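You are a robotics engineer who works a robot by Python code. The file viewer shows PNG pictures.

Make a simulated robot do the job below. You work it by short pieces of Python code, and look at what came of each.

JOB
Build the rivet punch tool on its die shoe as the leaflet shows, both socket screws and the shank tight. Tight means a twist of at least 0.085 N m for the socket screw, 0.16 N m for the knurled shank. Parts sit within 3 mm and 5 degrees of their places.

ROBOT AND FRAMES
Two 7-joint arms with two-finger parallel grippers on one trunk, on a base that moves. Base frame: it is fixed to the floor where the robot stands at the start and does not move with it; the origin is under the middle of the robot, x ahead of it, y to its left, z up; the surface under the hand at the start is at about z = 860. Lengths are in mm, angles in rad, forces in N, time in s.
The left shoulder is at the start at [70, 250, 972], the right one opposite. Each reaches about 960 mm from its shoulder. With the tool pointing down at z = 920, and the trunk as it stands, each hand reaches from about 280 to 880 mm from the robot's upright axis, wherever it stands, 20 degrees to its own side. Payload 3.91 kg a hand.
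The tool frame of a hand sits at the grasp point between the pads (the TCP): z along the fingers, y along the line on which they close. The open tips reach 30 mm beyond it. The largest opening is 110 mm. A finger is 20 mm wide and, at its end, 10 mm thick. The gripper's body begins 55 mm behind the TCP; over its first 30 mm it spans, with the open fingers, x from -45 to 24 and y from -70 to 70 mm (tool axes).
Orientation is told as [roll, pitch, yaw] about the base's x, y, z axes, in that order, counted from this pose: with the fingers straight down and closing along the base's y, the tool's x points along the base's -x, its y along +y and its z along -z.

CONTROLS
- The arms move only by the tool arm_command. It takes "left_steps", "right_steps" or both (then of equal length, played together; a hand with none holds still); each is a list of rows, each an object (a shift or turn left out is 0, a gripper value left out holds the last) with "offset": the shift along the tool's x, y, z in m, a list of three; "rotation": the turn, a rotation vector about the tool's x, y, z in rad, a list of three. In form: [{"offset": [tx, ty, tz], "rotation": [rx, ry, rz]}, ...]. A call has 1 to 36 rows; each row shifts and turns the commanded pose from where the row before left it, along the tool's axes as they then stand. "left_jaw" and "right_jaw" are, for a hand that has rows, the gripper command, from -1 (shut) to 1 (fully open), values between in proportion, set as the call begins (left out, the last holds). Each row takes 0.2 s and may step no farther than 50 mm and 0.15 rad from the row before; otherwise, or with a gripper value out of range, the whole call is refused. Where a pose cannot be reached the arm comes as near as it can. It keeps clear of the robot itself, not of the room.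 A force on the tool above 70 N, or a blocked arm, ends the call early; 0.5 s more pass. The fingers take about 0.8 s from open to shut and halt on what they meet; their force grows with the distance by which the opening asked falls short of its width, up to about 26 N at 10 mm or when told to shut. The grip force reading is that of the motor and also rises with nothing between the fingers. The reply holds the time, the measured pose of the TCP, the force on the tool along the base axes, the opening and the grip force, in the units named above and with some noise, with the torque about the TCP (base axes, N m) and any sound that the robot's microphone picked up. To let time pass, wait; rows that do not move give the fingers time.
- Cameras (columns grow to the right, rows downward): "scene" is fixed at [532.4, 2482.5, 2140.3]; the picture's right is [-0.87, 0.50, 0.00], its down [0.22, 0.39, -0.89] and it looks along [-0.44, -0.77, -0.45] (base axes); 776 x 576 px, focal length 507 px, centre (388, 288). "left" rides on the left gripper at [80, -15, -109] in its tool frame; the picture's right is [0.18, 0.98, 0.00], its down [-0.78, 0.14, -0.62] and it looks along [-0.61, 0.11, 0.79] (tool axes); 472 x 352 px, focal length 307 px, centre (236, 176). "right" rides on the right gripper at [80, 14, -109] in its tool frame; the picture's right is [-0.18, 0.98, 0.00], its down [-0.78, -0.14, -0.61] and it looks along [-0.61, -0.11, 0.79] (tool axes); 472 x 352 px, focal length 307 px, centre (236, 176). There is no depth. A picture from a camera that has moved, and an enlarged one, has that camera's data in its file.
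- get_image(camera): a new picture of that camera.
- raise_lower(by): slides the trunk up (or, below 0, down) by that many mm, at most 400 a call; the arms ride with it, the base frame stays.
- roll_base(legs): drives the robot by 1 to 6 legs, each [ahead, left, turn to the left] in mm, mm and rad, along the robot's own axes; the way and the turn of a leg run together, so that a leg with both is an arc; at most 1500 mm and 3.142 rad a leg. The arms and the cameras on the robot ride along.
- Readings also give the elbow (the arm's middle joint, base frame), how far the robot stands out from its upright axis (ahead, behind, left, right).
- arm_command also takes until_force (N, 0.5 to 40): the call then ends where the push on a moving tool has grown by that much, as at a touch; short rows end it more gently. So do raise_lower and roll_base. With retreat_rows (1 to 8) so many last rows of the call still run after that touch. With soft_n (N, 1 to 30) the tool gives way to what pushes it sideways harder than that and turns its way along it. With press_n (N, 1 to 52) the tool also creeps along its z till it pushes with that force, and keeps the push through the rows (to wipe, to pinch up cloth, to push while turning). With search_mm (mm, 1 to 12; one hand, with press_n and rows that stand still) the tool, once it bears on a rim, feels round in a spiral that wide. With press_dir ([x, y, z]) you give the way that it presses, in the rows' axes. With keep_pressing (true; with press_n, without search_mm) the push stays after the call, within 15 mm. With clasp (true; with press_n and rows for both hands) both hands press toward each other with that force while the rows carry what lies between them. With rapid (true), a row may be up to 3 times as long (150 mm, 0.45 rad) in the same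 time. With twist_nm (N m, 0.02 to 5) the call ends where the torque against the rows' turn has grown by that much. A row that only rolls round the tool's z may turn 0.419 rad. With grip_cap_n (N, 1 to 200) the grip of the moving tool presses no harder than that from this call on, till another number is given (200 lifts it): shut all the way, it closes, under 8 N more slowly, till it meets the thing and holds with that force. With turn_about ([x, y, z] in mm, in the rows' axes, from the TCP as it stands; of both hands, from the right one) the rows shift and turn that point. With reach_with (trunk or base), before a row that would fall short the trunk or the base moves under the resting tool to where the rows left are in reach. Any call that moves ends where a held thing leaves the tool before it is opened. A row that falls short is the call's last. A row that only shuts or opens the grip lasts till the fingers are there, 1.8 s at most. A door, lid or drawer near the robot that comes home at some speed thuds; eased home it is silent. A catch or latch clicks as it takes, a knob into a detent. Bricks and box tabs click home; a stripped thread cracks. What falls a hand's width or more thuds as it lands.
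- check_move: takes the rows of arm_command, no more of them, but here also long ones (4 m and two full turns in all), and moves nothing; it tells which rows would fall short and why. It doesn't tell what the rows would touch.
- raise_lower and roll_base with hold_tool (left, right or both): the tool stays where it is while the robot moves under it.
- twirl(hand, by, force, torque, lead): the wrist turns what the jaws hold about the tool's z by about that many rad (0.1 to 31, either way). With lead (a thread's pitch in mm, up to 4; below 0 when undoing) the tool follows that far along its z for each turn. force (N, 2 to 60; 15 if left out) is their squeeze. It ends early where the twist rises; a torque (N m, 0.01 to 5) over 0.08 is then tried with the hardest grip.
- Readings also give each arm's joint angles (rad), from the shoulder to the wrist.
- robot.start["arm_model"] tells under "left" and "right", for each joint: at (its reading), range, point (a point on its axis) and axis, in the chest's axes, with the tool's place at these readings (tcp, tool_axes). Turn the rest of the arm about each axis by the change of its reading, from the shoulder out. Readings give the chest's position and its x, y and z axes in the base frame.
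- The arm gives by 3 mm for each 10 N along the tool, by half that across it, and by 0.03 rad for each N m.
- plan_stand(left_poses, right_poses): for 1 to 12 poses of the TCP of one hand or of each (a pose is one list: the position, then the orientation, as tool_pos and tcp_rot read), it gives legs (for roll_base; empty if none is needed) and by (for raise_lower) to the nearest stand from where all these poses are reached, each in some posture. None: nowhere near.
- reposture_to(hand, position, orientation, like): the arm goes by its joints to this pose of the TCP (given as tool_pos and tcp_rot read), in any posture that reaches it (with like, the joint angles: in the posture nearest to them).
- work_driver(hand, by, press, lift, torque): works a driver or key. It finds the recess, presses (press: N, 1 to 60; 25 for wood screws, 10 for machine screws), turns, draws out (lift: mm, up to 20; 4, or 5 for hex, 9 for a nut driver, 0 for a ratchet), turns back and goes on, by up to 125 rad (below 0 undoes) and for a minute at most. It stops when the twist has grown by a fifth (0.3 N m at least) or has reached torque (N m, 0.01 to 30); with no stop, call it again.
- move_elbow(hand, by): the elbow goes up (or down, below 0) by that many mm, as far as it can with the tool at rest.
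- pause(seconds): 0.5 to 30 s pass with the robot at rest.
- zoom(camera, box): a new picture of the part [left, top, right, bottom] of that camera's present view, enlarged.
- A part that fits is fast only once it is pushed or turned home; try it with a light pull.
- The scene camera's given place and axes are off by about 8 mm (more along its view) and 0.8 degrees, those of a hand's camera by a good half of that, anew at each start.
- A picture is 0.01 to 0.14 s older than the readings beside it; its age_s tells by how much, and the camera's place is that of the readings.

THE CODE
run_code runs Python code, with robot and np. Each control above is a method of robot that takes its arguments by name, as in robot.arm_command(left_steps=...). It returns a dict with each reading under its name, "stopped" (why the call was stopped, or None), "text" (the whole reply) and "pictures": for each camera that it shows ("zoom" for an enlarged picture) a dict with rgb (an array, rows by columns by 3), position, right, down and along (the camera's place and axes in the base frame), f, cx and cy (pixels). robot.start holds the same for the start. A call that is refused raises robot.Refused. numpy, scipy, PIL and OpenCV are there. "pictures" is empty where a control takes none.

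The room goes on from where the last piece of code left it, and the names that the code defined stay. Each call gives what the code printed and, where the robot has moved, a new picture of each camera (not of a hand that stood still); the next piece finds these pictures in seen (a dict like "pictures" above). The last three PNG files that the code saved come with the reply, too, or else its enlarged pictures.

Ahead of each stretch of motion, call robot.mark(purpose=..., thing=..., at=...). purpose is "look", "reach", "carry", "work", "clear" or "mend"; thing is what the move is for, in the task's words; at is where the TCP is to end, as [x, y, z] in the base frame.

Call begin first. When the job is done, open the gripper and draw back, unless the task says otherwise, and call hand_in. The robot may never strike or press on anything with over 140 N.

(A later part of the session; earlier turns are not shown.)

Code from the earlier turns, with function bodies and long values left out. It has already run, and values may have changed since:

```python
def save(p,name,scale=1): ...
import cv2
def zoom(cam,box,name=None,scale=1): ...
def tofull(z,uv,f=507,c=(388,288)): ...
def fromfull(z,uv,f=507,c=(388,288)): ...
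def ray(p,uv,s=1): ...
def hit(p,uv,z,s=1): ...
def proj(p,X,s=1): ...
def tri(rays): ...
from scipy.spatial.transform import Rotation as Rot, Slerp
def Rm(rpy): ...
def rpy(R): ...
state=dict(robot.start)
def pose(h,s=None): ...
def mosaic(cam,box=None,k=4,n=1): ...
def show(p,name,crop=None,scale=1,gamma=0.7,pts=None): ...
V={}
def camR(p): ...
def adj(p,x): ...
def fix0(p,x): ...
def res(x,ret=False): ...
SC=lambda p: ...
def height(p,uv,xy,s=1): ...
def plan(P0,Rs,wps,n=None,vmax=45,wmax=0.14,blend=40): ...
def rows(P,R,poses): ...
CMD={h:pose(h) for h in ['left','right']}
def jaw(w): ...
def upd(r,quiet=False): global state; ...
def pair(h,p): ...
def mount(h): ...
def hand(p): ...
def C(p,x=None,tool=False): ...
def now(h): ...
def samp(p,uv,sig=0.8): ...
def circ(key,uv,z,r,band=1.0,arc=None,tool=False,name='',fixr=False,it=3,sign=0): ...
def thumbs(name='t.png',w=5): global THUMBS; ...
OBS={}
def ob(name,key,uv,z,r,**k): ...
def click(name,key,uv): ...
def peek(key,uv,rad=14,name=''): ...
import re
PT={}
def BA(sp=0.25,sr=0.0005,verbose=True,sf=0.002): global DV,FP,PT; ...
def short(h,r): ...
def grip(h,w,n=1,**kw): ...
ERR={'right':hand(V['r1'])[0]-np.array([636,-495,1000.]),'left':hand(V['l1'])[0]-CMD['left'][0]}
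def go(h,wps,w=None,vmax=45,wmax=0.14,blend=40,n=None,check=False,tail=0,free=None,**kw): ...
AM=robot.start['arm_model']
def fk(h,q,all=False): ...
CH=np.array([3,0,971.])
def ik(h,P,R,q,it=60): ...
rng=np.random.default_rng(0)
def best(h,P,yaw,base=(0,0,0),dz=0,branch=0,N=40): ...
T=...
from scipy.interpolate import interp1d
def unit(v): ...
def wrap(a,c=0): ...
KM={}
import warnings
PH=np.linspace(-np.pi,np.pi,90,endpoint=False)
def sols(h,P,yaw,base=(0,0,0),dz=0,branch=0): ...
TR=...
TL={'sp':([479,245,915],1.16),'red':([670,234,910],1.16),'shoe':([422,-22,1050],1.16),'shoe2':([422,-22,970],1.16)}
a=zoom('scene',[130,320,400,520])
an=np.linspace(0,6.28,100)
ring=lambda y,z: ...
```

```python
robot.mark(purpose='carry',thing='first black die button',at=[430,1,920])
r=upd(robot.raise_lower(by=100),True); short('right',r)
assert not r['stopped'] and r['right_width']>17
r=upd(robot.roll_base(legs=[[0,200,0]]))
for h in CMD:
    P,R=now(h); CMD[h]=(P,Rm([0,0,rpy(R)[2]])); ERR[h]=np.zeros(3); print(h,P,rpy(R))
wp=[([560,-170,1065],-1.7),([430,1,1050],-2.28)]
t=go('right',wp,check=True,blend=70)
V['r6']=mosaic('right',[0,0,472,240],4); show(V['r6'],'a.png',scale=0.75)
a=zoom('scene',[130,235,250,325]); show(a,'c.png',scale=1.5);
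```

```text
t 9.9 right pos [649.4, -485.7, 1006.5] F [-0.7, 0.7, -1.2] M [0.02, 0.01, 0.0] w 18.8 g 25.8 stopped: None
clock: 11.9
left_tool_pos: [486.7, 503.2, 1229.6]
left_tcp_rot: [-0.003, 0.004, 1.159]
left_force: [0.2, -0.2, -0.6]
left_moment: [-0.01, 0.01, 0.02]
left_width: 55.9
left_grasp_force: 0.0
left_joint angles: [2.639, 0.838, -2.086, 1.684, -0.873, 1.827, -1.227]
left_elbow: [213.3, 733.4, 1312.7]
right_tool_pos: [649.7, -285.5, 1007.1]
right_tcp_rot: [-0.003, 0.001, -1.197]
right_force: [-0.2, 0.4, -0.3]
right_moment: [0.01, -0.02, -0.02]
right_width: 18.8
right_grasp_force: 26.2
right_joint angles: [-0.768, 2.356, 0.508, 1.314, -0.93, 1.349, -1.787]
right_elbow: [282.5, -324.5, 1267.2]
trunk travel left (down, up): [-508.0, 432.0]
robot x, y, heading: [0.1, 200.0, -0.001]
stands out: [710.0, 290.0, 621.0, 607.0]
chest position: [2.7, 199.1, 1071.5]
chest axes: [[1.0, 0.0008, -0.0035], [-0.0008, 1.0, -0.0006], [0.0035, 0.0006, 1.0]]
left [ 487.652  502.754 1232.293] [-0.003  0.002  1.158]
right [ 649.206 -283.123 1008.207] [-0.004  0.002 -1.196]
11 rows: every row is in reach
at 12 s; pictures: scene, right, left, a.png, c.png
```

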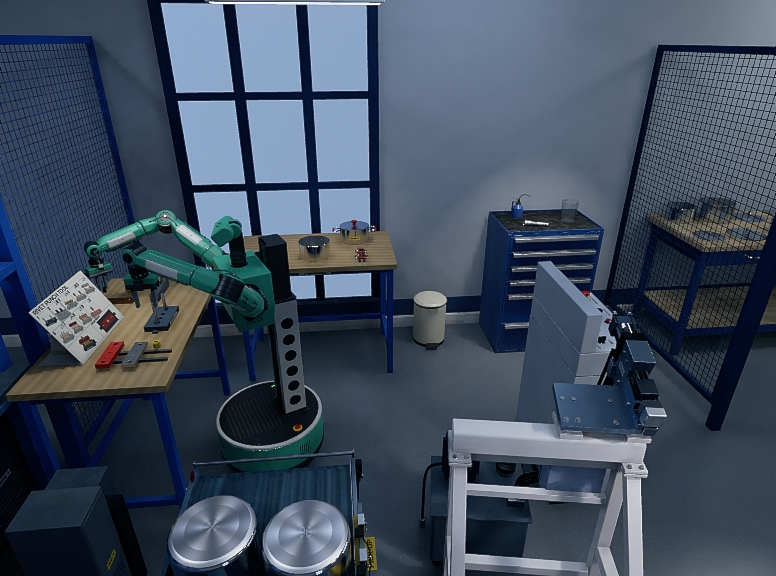

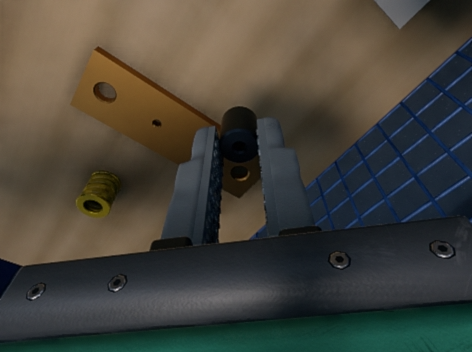

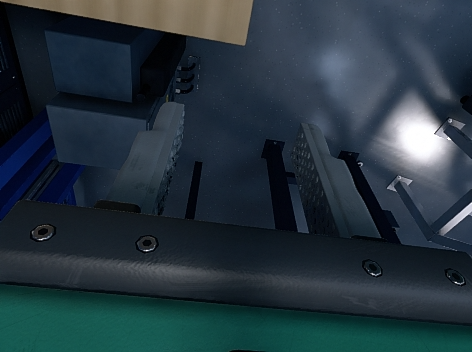

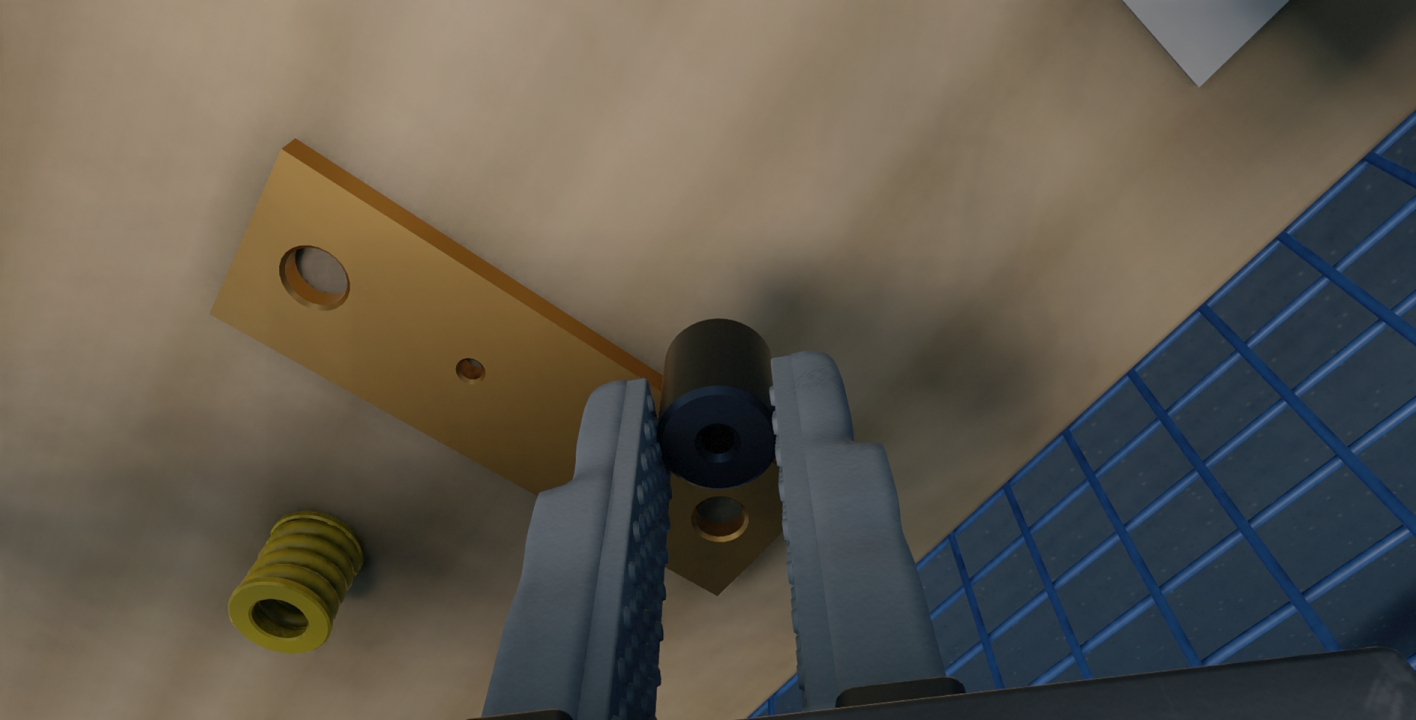

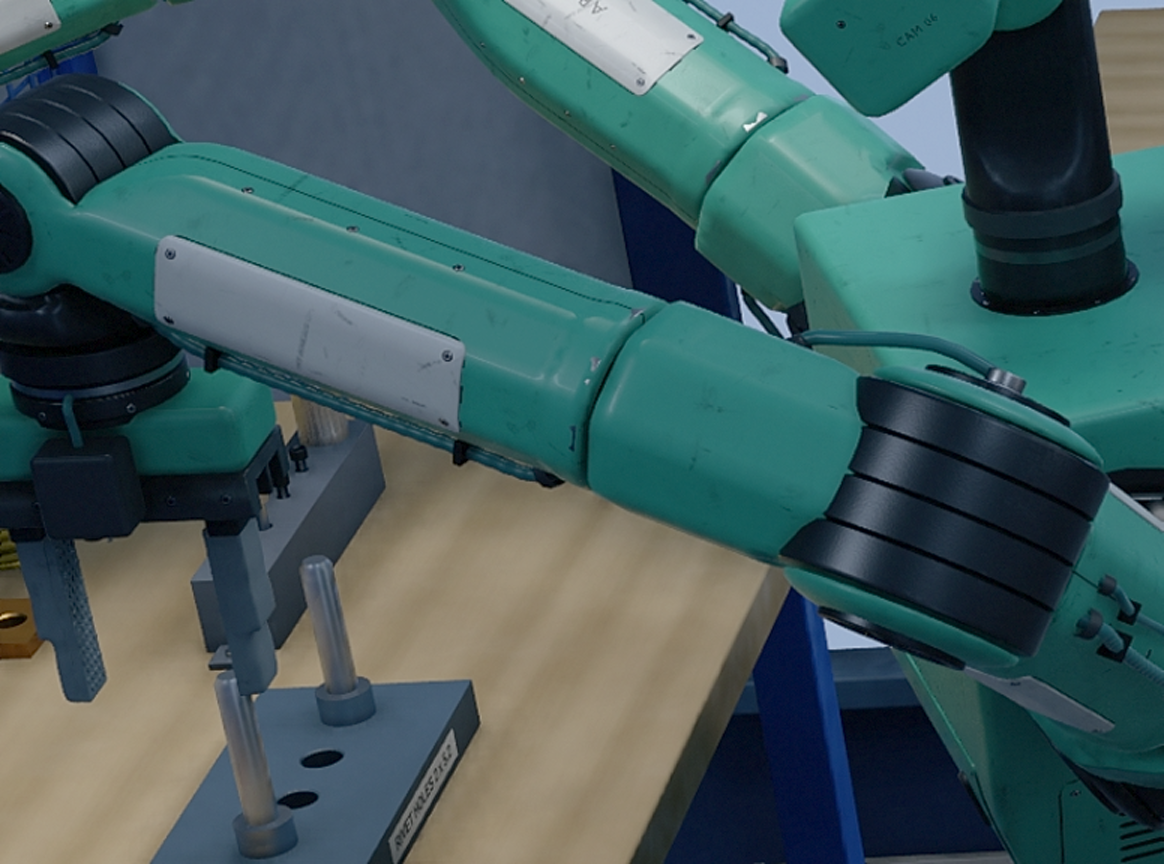

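```python
go('right',wp,blend=70)
V['r7']=mosaic('right',[0,0,472,260],4); show(V['r7'],'a.png',scale=0.75);
```

```text
t 14.5 right pos [429.5, -0.7, 1050.9] F [0.2, 0.4, -1.1] M [-0.01, 0.01, -0.03] w 18.8 g 26.4 stopped: None
    actual [ 428.94   -0.2  1051.24] [-0.003 -0.004 -2.281] q [-0.545, 2.4, 0.876, 2.166, -0.918, 1.307, 0.211]
at 15 s; pictures: scene, right, a.png
```

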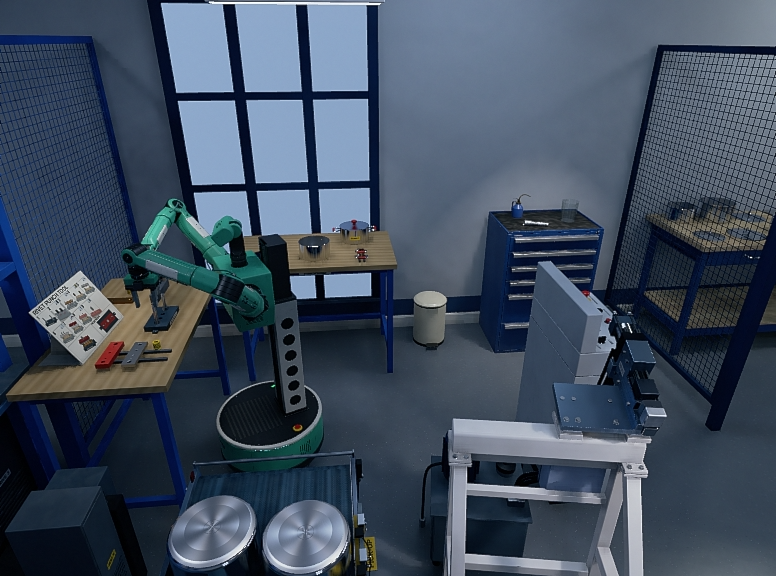

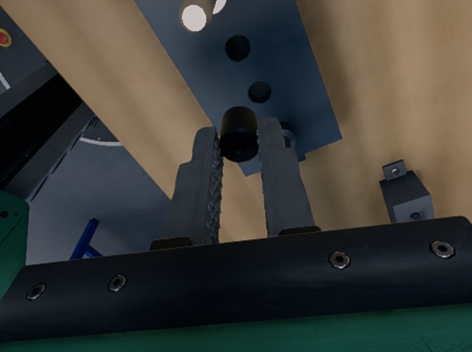

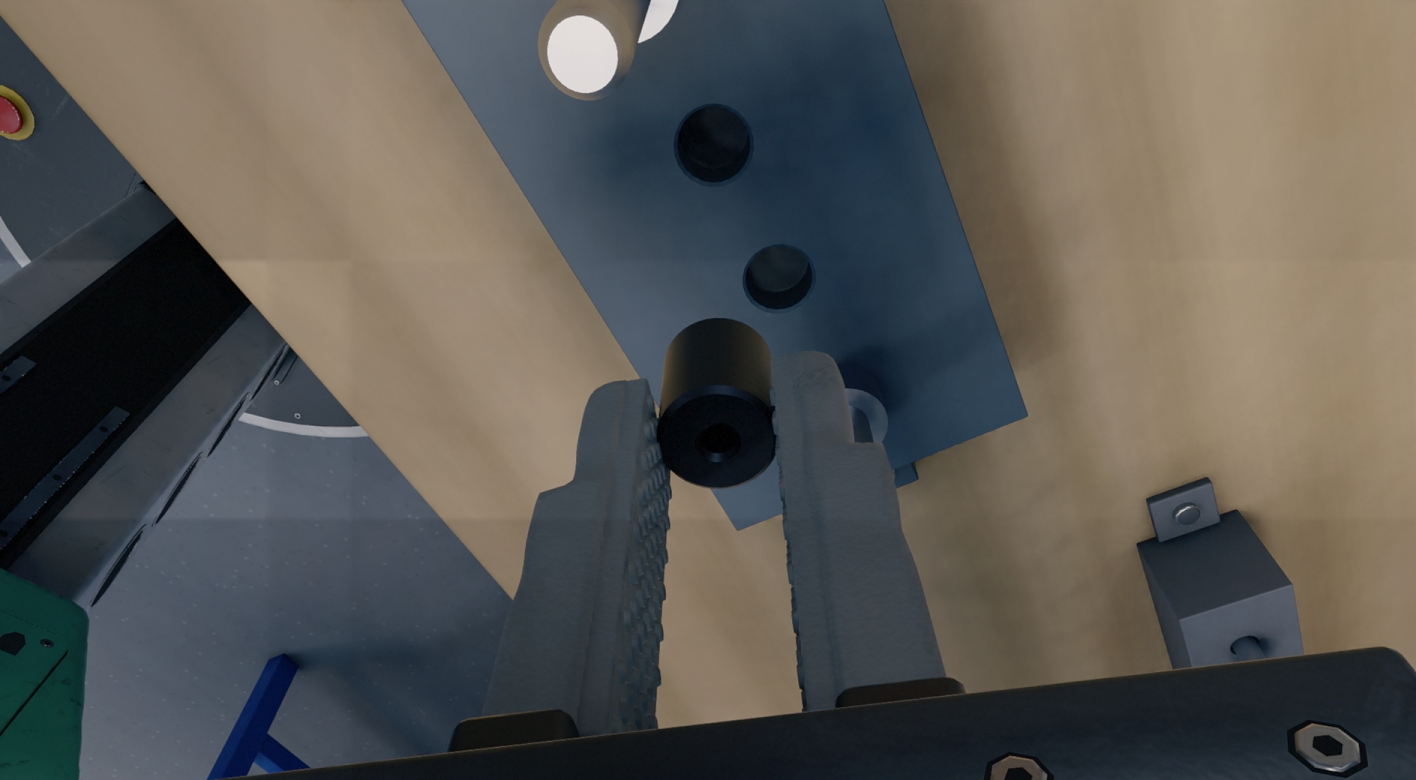

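```python
u=lambda a,b,s=.75:(a/s,b/s)
ob('hL','r7',u(713,144),888,11.5,band=.6); ob('hR','r7',u(779,277),888,11.5,band=.6)
circ('r7',u(713,143),887,10.4,band=.6,sign=1,arc=(-110,110)); circ('r7',u(779,276),887,10.4,band=.6,sign=1,arc=(-100,100))
ob('pL','r7',u(582,54),985,6.3,band=1.2)
ob('bN','r6',u(314,277),873,9.4,band=.6); ob('bF','r6',u(720,519),873,9.4,band=.6); ob('bs1','r6',u(470,371),873,4.2,band=.5)
ob('spR','r6',u(280,616),899,15,band=1.2,arc=(-90,90)); ob('spR','r0',(825,396),899,15,band=1.5,arc=(-90,90))
for k,key,uv in [('bc1','r6',u(282,149)),('bc2','r6',u(210,314)),('bc3','r6',u(717,595)),('bc1b','r6',u(296,138)),('bc2','r0',(975,316)),('bc3','r0',(863,549)),('rk1','r7',u(1183,619)),('rk2','r7',u(1292,584)),('rk1','r0',(1228,115)),('rk2','r0',(1183,198)),('rk1b','r7',u(1136,544)),('rk1b','r0',(1187,91)),('sh1','r7',u(1028,415)),('sh2','r7',u(738,531)),('lf','r6',u(1199,87)),('lf','r0',(1124,599))]:
    click(k,key,uv); peek(key,uv,name=k)
thumbs()
```

```text
r7 hL c [432.851   4.094 888.   ] r 11.27 mad 0.017
r7 hR c [415.12  -36.423 888.   ] r 11.25 mad 0.018
r7  c [432.864   4.115 887.   ] r 10.26 mad 0.014
r7  c [415.148 -36.382 887.   ] r 10.26 mad 0.015
r7 pL c [451.467  48.164 985.   ] r 5.97 mad 0.002
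r6 bN c [ 544.217 -325.345  873.   ] r 9.48 mad 0.017
r6 bF c [ 670.835 -384.835  873.   ] r 9.52 mad 0.023
r6 bs1 c [ 587.635 -345.767  873.   ] r 4.33 mad 0.022
r6 spR c [ 535.355 -433.919  899.   ] r 15.78 mad 0.069
r0 spR c [ 536.502 -433.313  899.   ] r 15.78 mad 0.034
at 15 s; pictures: t.png
```

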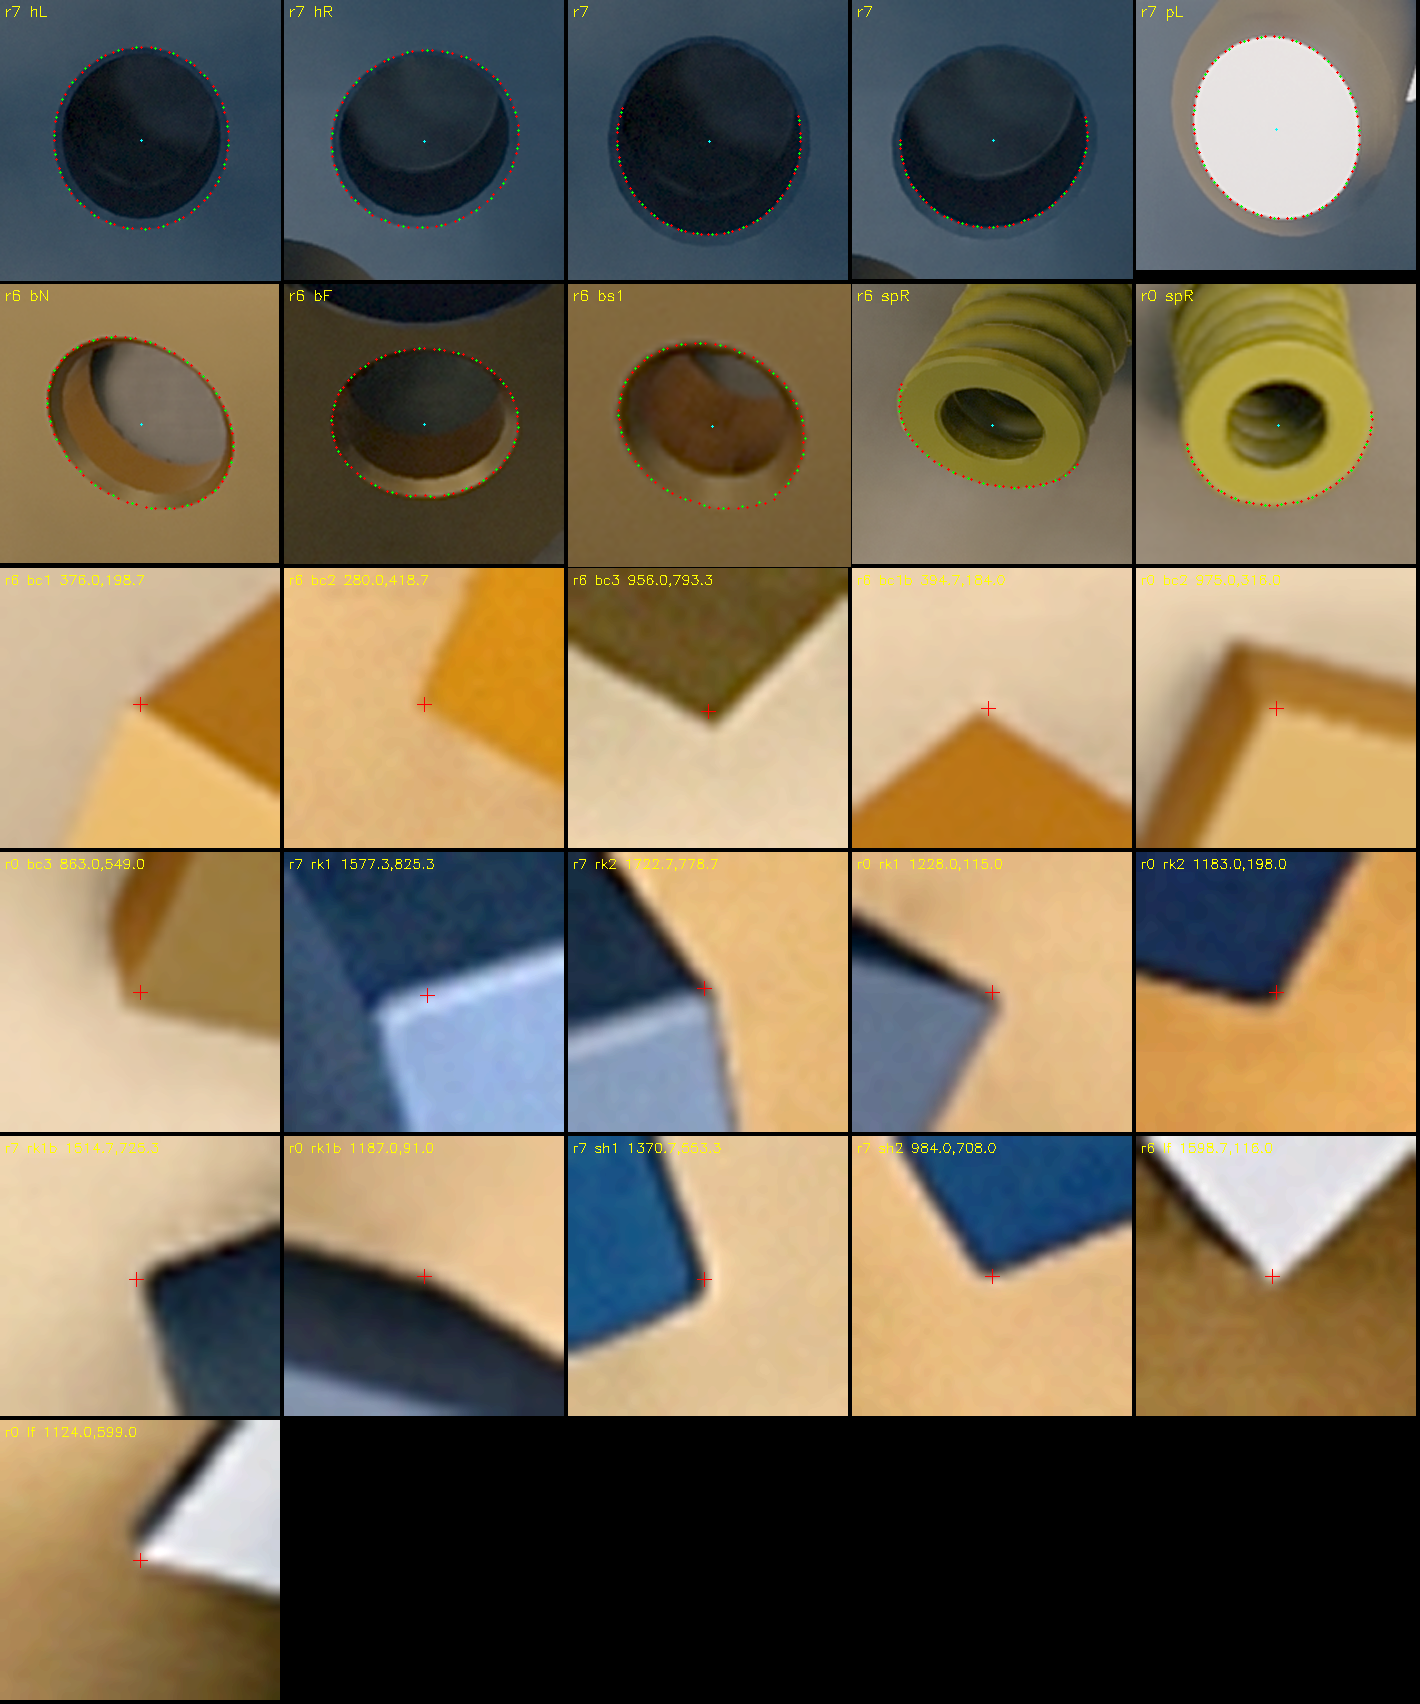

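```python
for k,key,uv in [('bc1','r6',(374.8,198.7)),('bc2','r6',(279.5,418.7)),('bc3','r6',(956.4,795)),('bc1b','r6',(394,184)),('bc2','r0',(973.3,315.5)),('bc3','r0',(861.3,550.3)),('rk1','r7',(1571.7,826.3)),('rk2','r7',(1723.5,779)),('rk1','r0',(1229,116)),('rk2','r0',(1183.3,199.7)),('rk1b','r7',(1515,724.5)),('rk1b','r0',(1187,91)),('sh1','r7',(1371.5,554.8)),('sh2','r7',(983.2,708.6)),('lf','r6',(1598.7,117.5)),('lf','r0',(1122.5,599))]: click(k,key,uv)
OBS['bN']['r0']['sig']=1; OBS['bF']['r0']['sig']=.5
BA(sp=.8,sr=.0015)
hL=circ('r7',u(713,144),889,11.25,band=.6)['c']; THUMBS=[]
go('right',[([hL[0],hL[1],942],-2.28)],vmax=30)
V['r8']=mosaic('right',[160,55,320,175],6); show(V['r8'],'a.png',pts=[proj(C('r8'),hL)]);
```

```text
cost 8.2 finger [ 9.621  0.609 27.535] [0.056 0.127 1.588]
right [ 2.308 -0.459 -1.911  0.406 -1.586  2.297 -0.068] sd [2.3 3.  1.5 0.5 0.4 1.6 1.9]
left [-2.355 -0.45   6.635 -4.226 -1.17   0.965 -0.048] sd [2.1 3.2 1.6 0.5 0.4 1.6 1.9]
fing [0.15, 0.11, 0.12, 0.12, 0.05, 0.08, 0.07, 0.05, 0.02, 0.07, 0.12, 0.12, 0.09, 0.01]
b1 [ 637.36 -492.74  889.12] {'r1b': 0.03, 'r0': 0.09}
gL [600.47 338.68 893.34] {'l0': 0.17, 'l1': 0.09}
gpL [581.62 295.2  893.5 ] {'l0': 0.04, 'l1': 0.02}
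gsL [591.05 316.87 893.89] {'l0': 0.03, 'l1': 0.01}
bN [ 544.48 -325.99  872.61] {'r0': 0.63, 'r6': 0.04}
bF [ 671.22 -385.55  872.85] {'r0': 0.03, 'r6': 0.0}
gc [633.97 345.63 894.8 ] {'l0': 0.02, 'l1': 0.01}
rc [678.53 326.47 902.12] {'l0': 0.13, 'l1': 0.07}
lc [ 590.21 -147.15  867.78] {'l0': 0.06, 'r0': 0.09}
bs1 [ 587.99 -346.5   872.7 ] {'l0h': 0.13, 'r0c': 0.05, 'r6': 0.04}
bs2 [ 627.92 -365.29  872.7 ] {'l0h': 0.02, 'r0c': 0.02}
bc [ 700.56 -368.25  872.29] {'l0h': 0.07, 'r0c': 0.08}
b1b [ 648.57 -489.15  880.04] {'r3': 0.04, 'r4': 0.03}
spR [ 536.24 -432.95  900.21] {'r6': 0.08, 'r0': 0.14}
bc2 [ 514.32 -343.12  872.1 ] {'r6': 0.09, 'r0': 0.18}
bc3 [ 677.2  -419.27  872.76] {'r6': 0.09, 'r0': 0.21}
rk1 [ 415.58 -234.72  908.01] {'r7': 0.09, 'r0': 0.13}
rk2 [ 451.81 -250.42  908.41] {'r7': 0.02, 'r0': 0.03}
rk1b [ 415.41 -235.64  862.16] {'r7': 0.14, 'r0': 0.22}
lf [ 762.62 -234.53  864.5 ] {'r6': 0.11, 'r0': 0.37}
{'l0': [0.2, 0.2, 0.2, -0.2, 0.1, -0.0], 'l1': [-0.0, -0.2, -0.1, 0.2, -0.0, -0.0], 'r0': [-0.3, -0.0, 1.0, -0.0, 0.0, 0.2], 'r1': [0.3, 0.1, -0.0, -0.1, 0.3, -0.1], 'r3': [0.1, -0.2, 0.1, 0.5, 0.1, -0.0], 'r4': [-0.1, 0.2, -0.1, -0.5, -0.1, 0.0], 'r6': [-0.1, -0.4, -0.6, 0.2, -0.5, -0.0], 'r7': [0.1, 0.2, -0.1, -0.1, 0.1, 0.0]}
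r7  c [433.068   4.131 889.   ] r 11.23 mad 0.019
t 16.2 right pos [431.0, 1.9, 940.7] F [0.8, -0.4, -1.1] M [-0.01, -0.03, -0.01] w 18.8 g 25.8 stopped: None
    actual [431.47   3.86 939.99] [-0.004 -0.002 -2.279] q [-0.761, 2.416, 0.813, 2.255, -1.18, 1.119, 0.347]
at 16 s; pictures: scene, right, a.png
```

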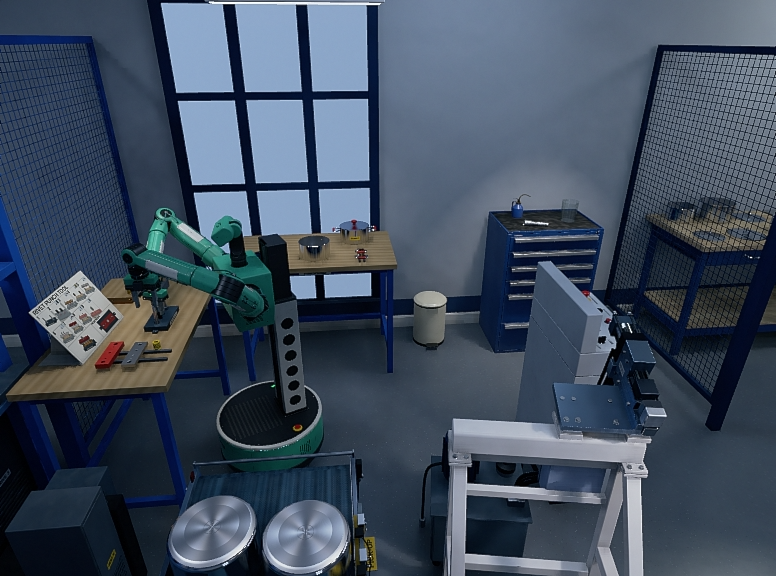

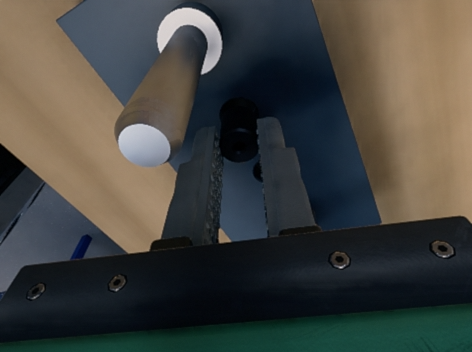

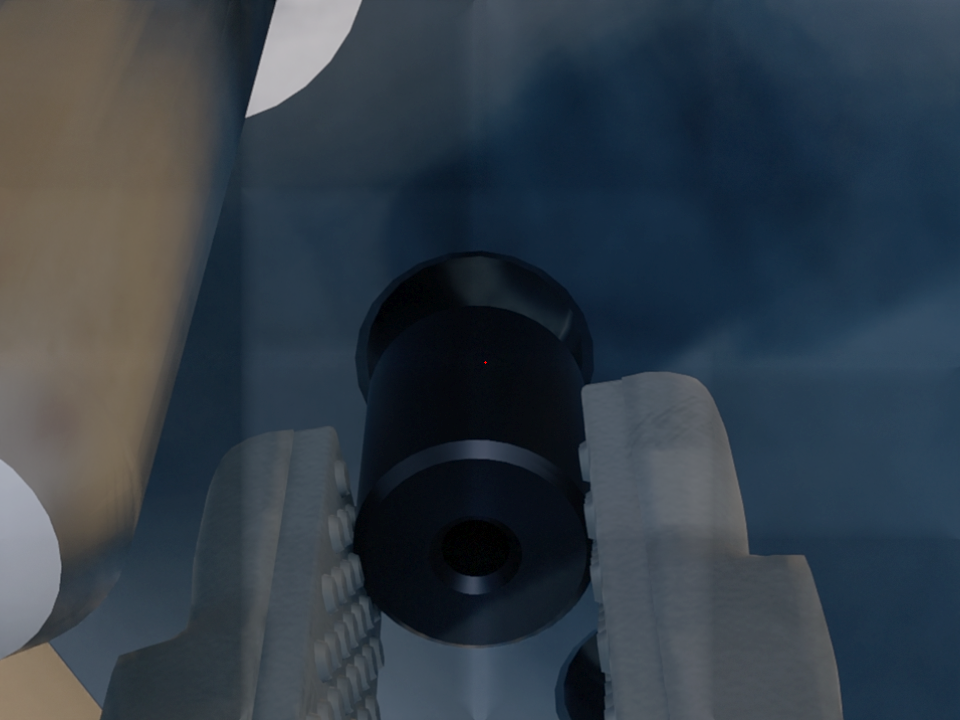

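```python
V['r8f']=mosaic('right',[30,0,400,240],3)
o=ob('hL','r8',(476,362),889,11.25,band=.5,arc=(75,280))
P,R=hand(V['r8']); print('hole in tool',R.T@(o['c']-P))
circ('r8',(0,0,0),21.5,10,band=1.,arc=(-60,60),tool=True)
circ('r8',(0,0,0),44.0,10,band=1.,arc=(95,265),tool=True)
p=V['r8f']; w=lambda a,b:((a-p['box'][0])*p['k'],(b-p['box'][1])*p['k'])
ob('pL','r8f',w(144.5,145),985,6,band=.8,it=4)
ob('cL','r8f',w(189.5,41),903,14,band=2,it=4,arc=(50,310))
for k,key,uv in [('sh1','r8f',w(382,222.5)),('sh3','r8f',w(55.5,20))]: peek(key,uv,name=k)
thumbs()
```

```text
r8 hL c [432.266   4.85  889.   ] r 11.20 mad 0.012
hole in tool [ 1.351  0.179 50.987]
r8  c [ 0.532 -0.023 21.5  ] r 10.66 mad 0.064
r8  c [ 0.485  0.168 44.   ] r 10.01 mad 0.013
r8f pL c [449.353  48.389 985.   ] r 6.05 mad 0.016
r8f cL c [450.798  48.676 903.   ] r 14.26 mad 0.002
at 16 s; pictures: t.png
```

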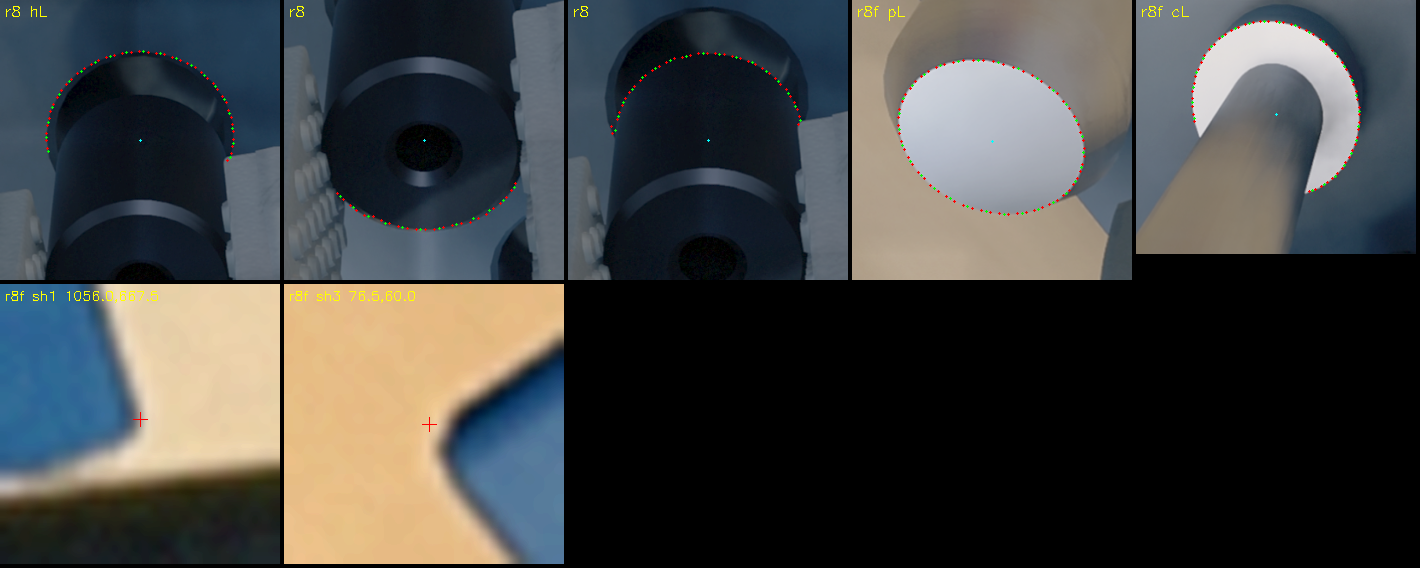

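```python
click('sh1','r8f',(1056.3,669.5)); click('sh3','r8f',(76.5,61))
robot.mark(purpose='carry',thing='first black die button',at=[432.1,4.6,919])
r=go('right',[([432.2,4.7,934],-2.28),([432.2,4.7,914],-2.28)],vmax=4,blend=2,until_force=6)
V['r9']=mosaic('right',[160,75,320,195],4); show(V['r9'],'a.png',scale=1.5);
```

```text
t 17.6 right pos [433.4, 5.1, 932.9] F [0.3, -1.5, -0.6] M [-0.04, 0.0, -0.01] w 18.8 g 26.2 stopped: stopped in row 5 (right hand): the force on the tool changed by as much as was asked; the commanded pose now lies on the row's line, as far along as the tool got
    ["stopped in row 5 (right hand): the force on the tool changed by as much as was asked; the commanded pose now lies on the row's line, as far along as the tool got"]
    actual [432.77   5.59 934.04] [-0.004 -0.005 -2.282] q [-0.773, 2.429, 0.808, 2.25, -1.19, 1.103, 0.354]
at 18 s; pictures: scene, right, a.png
```

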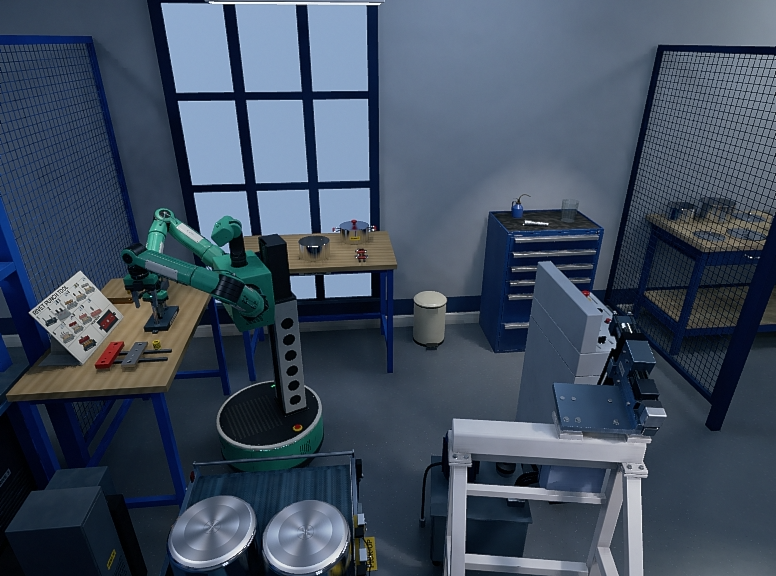

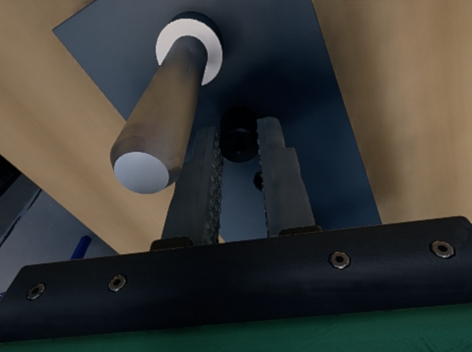

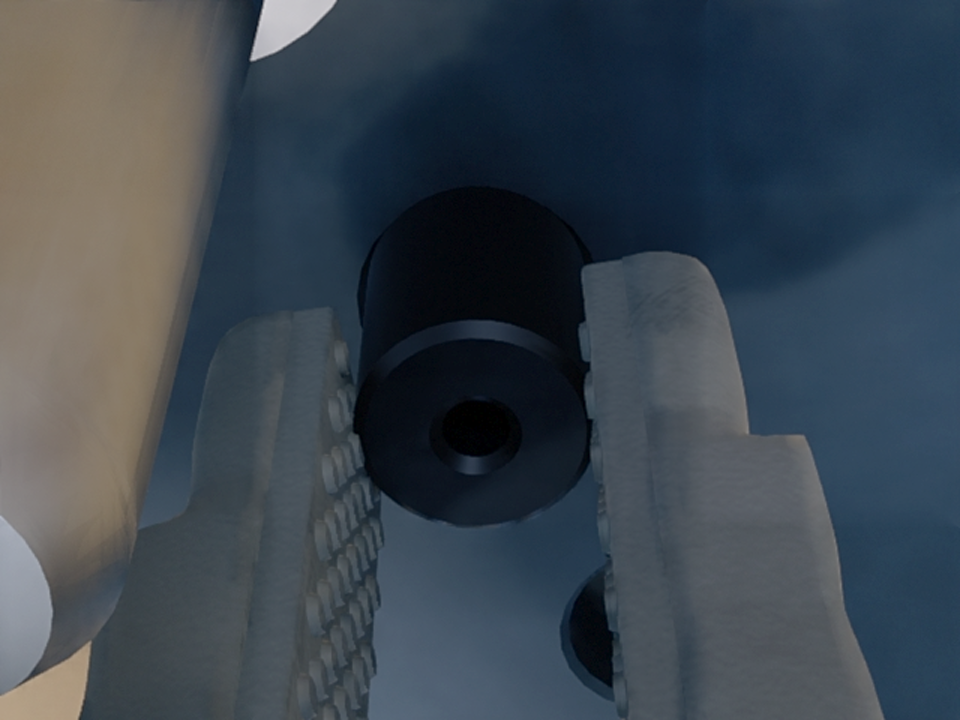

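```python
V['r9f']=mosaic('right',[30,0,400,240],3); p=V['r9f']
ob('pL','r9f',w(141.5,172),985,6,band=.8,it=4)
o=ob('cL','r9f',w(188.5,52),903,14.2,band=2,it=4,arc=(50,310))
circ('r9',(0,0,0),44.0,10,band=1.,arc=(150,210),tool=True,fixr=True)
circ('r9',(0,0,0),20.5,9,band=.6,arc=(120,240),tool=True,fixr=True)
circ('r8',(0,0,0),20.5,9,band=.6,arc=(120,240),tool=True,fixr=True)
circ('r5',(0,0,0),20.5,9,band=.6,arc=(120,240),tool=True,fixr=True)
circ('r5',(0,0,0),44.0,10,band=1.,arc=(100,260),tool=True)
BA(sp=.8,sr=.0015,verbose=['hL','pL','cL','sh1'])
def truehand(key):
    st=re.match(r'[a-z]\d+',key).group(); P,R=hand(V[key]); c=C(key)['position']; d=DV[st]; Q=Rot.from_rotvec(d[:3]).as_matrix()
    return c+d[3:]+Q@(P-c),Q@R
for k in ['r7','r8','r9']:
    P,R=truehand(k); print(k,P,P-hand(V[k])[0],R.T@(PT['hL']-P))
thumbs()
```

```text
r9f pL c [448.197  47.865 985.   ] r 6.14 mad 0.015
r9f cL c [450.113  48.218 903.   ] r 14.33 mad 0.002
r9  c [ 0.448  0.186 44.   ] r 10.00 mad 0.018
r9  c [-0.328 -0.254 20.5  ] r 9.00 mad 0.008
r8  c [-0.339 -0.261 20.5  ] r 9.00 mad 0.016
r5  c [-0.444 -0.254 20.5  ] r 9.00 mad 0.018
r5  c [ 0.447  0.194 44.   ] r 9.94 mad 0.014
cost 8.9 finger [ 9.624  0.626 27.562] [0.056 0.126 1.583]
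right [ 2.36  -0.065 -2.099  0.374 -1.592  2.26  -0.288] sd [2.3 2.8 1.5 0.5 0.4 1.6 1.9]
left [-2.559  0.009  6.585 -4.262 -1.208  0.915 -0.033] sd [2.1 3.2 1.6 0.5 0.4 1.6 1.9]
fing [0.16, 0.11, 0.12, 0.13, 0.05, 0.09, 0.06, 0.05, 0.03, 0.08, 0.13, 0.11, 0.09, 0.01]
hL [432.65   4.63 889.53] {'r7': 0.04, 'r8': 0.03}
pL [451.75  48.51 988.4 ] {'r7': 0.01, 'r8f': 0.03, 'r9f': 0.03}
sh1 [ 431.97 -134.05  888.41] {'r7': 0.06, 'r8f': 0.05}
cL [454.14  48.98 913.62] {'r8f': 0.01, 'r9f': 0.01}
r7 [ 428.477    0.07  1051.3  ] [-0.462  0.268  0.06 ] [  6.813   0.708 161.739]
r8 [431.718   3.569 940.3  ] [ 0.248 -0.29   0.311] [ 1.491  0.227 50.764]
r9 [433.167   5.545 933.752] [ 0.397 -0.048 -0.291] [-0.82   0.365 44.222]
at 18 s; pictures: t.png
```

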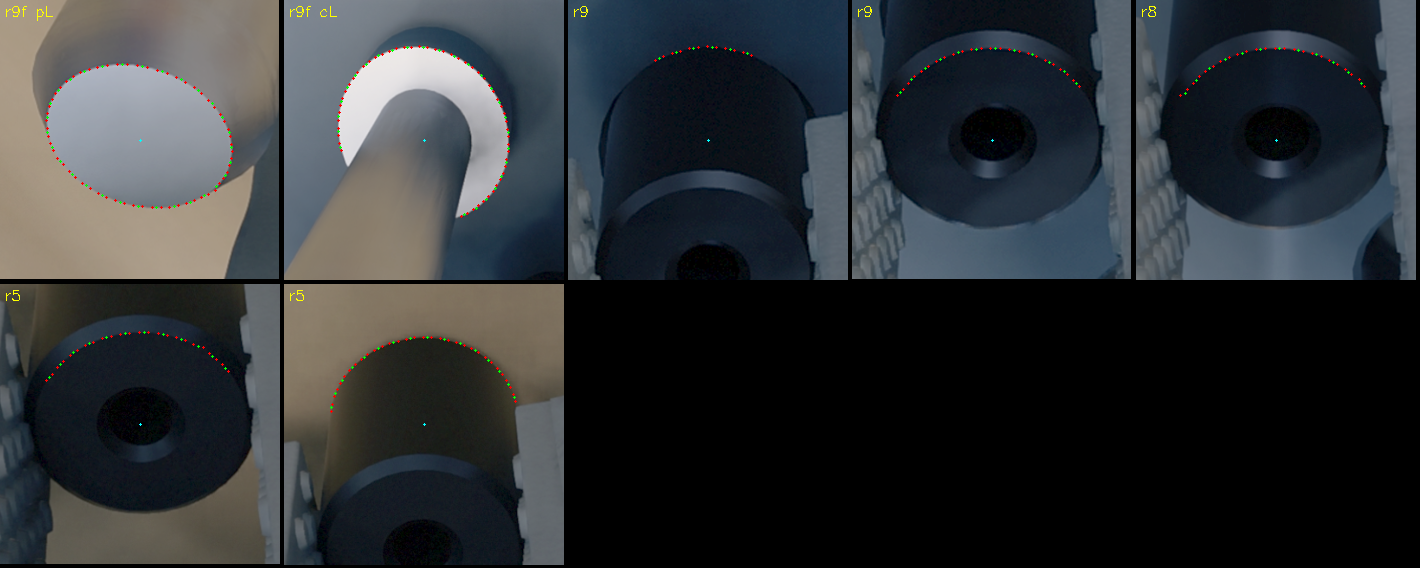

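```python
del OBS['cL']['r9f']
def press(h,f,n=2,shift=None,**kw):
    rw=[{}]*n if shift is None else [{'offset':(np.array(shift)/1000).tolist()}]+[{}]*(n-1)
    r=upd(robot.arm_command(**{h+'_steps':rw},press_n=f,**kw),True); short(h,r)
    P,R=now(h); print('    actual',P.round(2),rpy(R).round(4))
    CMD[h]=(P-ERR[h],CMD[h][1]); return r
robot.mark(purpose='work',thing='first black die button',at=[432.1,4.6,919])
r=press('right',10,search_mm=2.5)
V['r10']=mosaic('right',[160,75,320,195],4); show(V['r10'],'a.png',scale=1.5);
```

```text
t 21.9 right pos [432.9, 2.4, 920.4] F [0.0, 0.7, 0.4] M [0.03, -0.01, 0.01] w 18.8 g 25.5 stopped: stopped in row 2 (right hand): it sank and bears again, or is held from two sides; the commanded pose is now the measured one
    ['the right tool went since the first touch: [-0.8, -1.5, -13.1]', 'stopped in row 2 (right hand): it sank and bears again, or is held from two sides; the commanded pose is now the measured one']
    actual [432.69   3.48 920.93] [-0.004  0.007 -2.278]
at 22 s; pictures: scene, right, a.png
```

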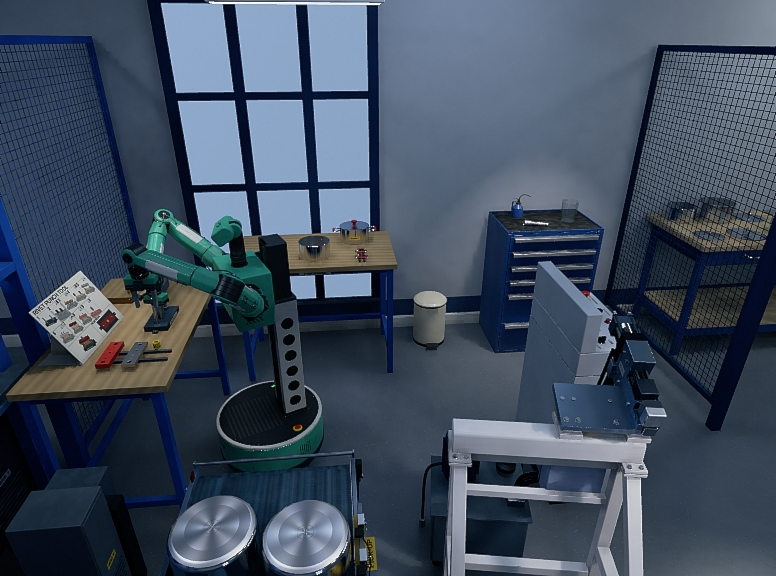

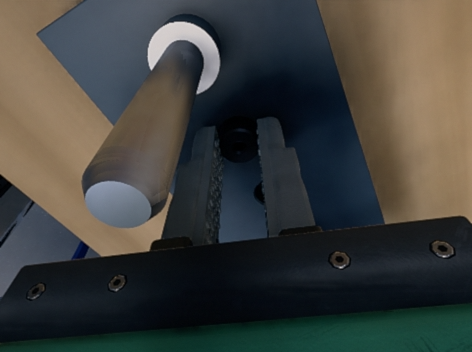

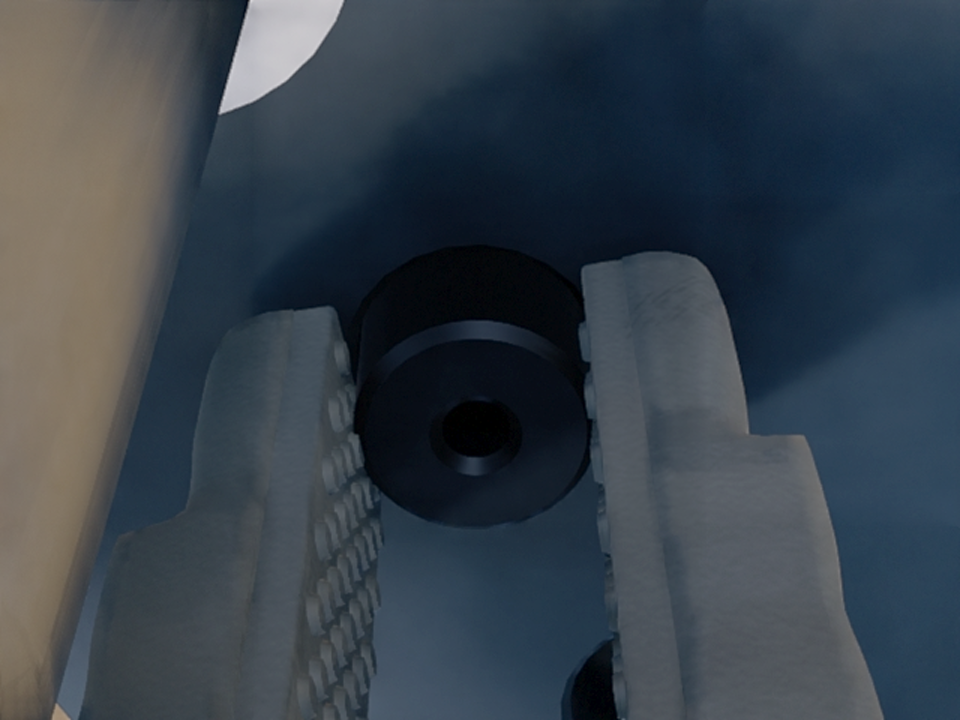

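```python
def resync(h):
    CMD[h]=now(h); ERR[h]=np.zeros(3)
def press(h,f,n=2,shift=None,**kw):
    rw=[{}]*n if shift is None else [{'offset':(np.array(shift)/1000).tolist()}]+[{}]*(n-1)
    r=upd(robot.arm_command(**{h+'_steps':rw},press_n=f,**kw),True); short(h,r)
    resync(h); print('    actual',CMD[h][0].round(2),rpy(CMD[h][1]).round(4)); return r
resync('right')
wp=[([432.7,3.5,1075],-2.28),([255,-400,1150],-1.9)]
t=go('right',wp,check=True,blend=50)
if 'every row' in t:
    robot.mark(purpose='clear',thing='first black die button',at=[432.7,3.5,1075])
    grip('right',48)
    robot.mark(purpose='reach',thing='second black die button',at=[228,-480,907])
    go('right',wp,blend=50)
    V['r11']=mosaic('right',[0,0,472,260],4); show(V['r11'],'a.png',scale=0.75)
```

```text
15 rows: every row is in reach
t 22.6 right pos [433.2, 2.6, 920.2] F [0.3, 0.0, -0.2] M [0.01, -0.02, 0.01] w 48.1 g 0.2 stopped: None
t 27.4 right pos [254.8, -399.4, 1149.3] F [-0.2, 0.1, 0.2] M [0.0, 0.02, -0.02] w 48.1 g 0.1 stopped: None
    actual [ 255.42 -399.1  1148.25] [ 0.003  0.003 -1.899] q [0.833, 2.288, -0.546, 1.916, -0.984, 1.765, -1.307]
at 27 s; pictures: scene, right, a.png
```

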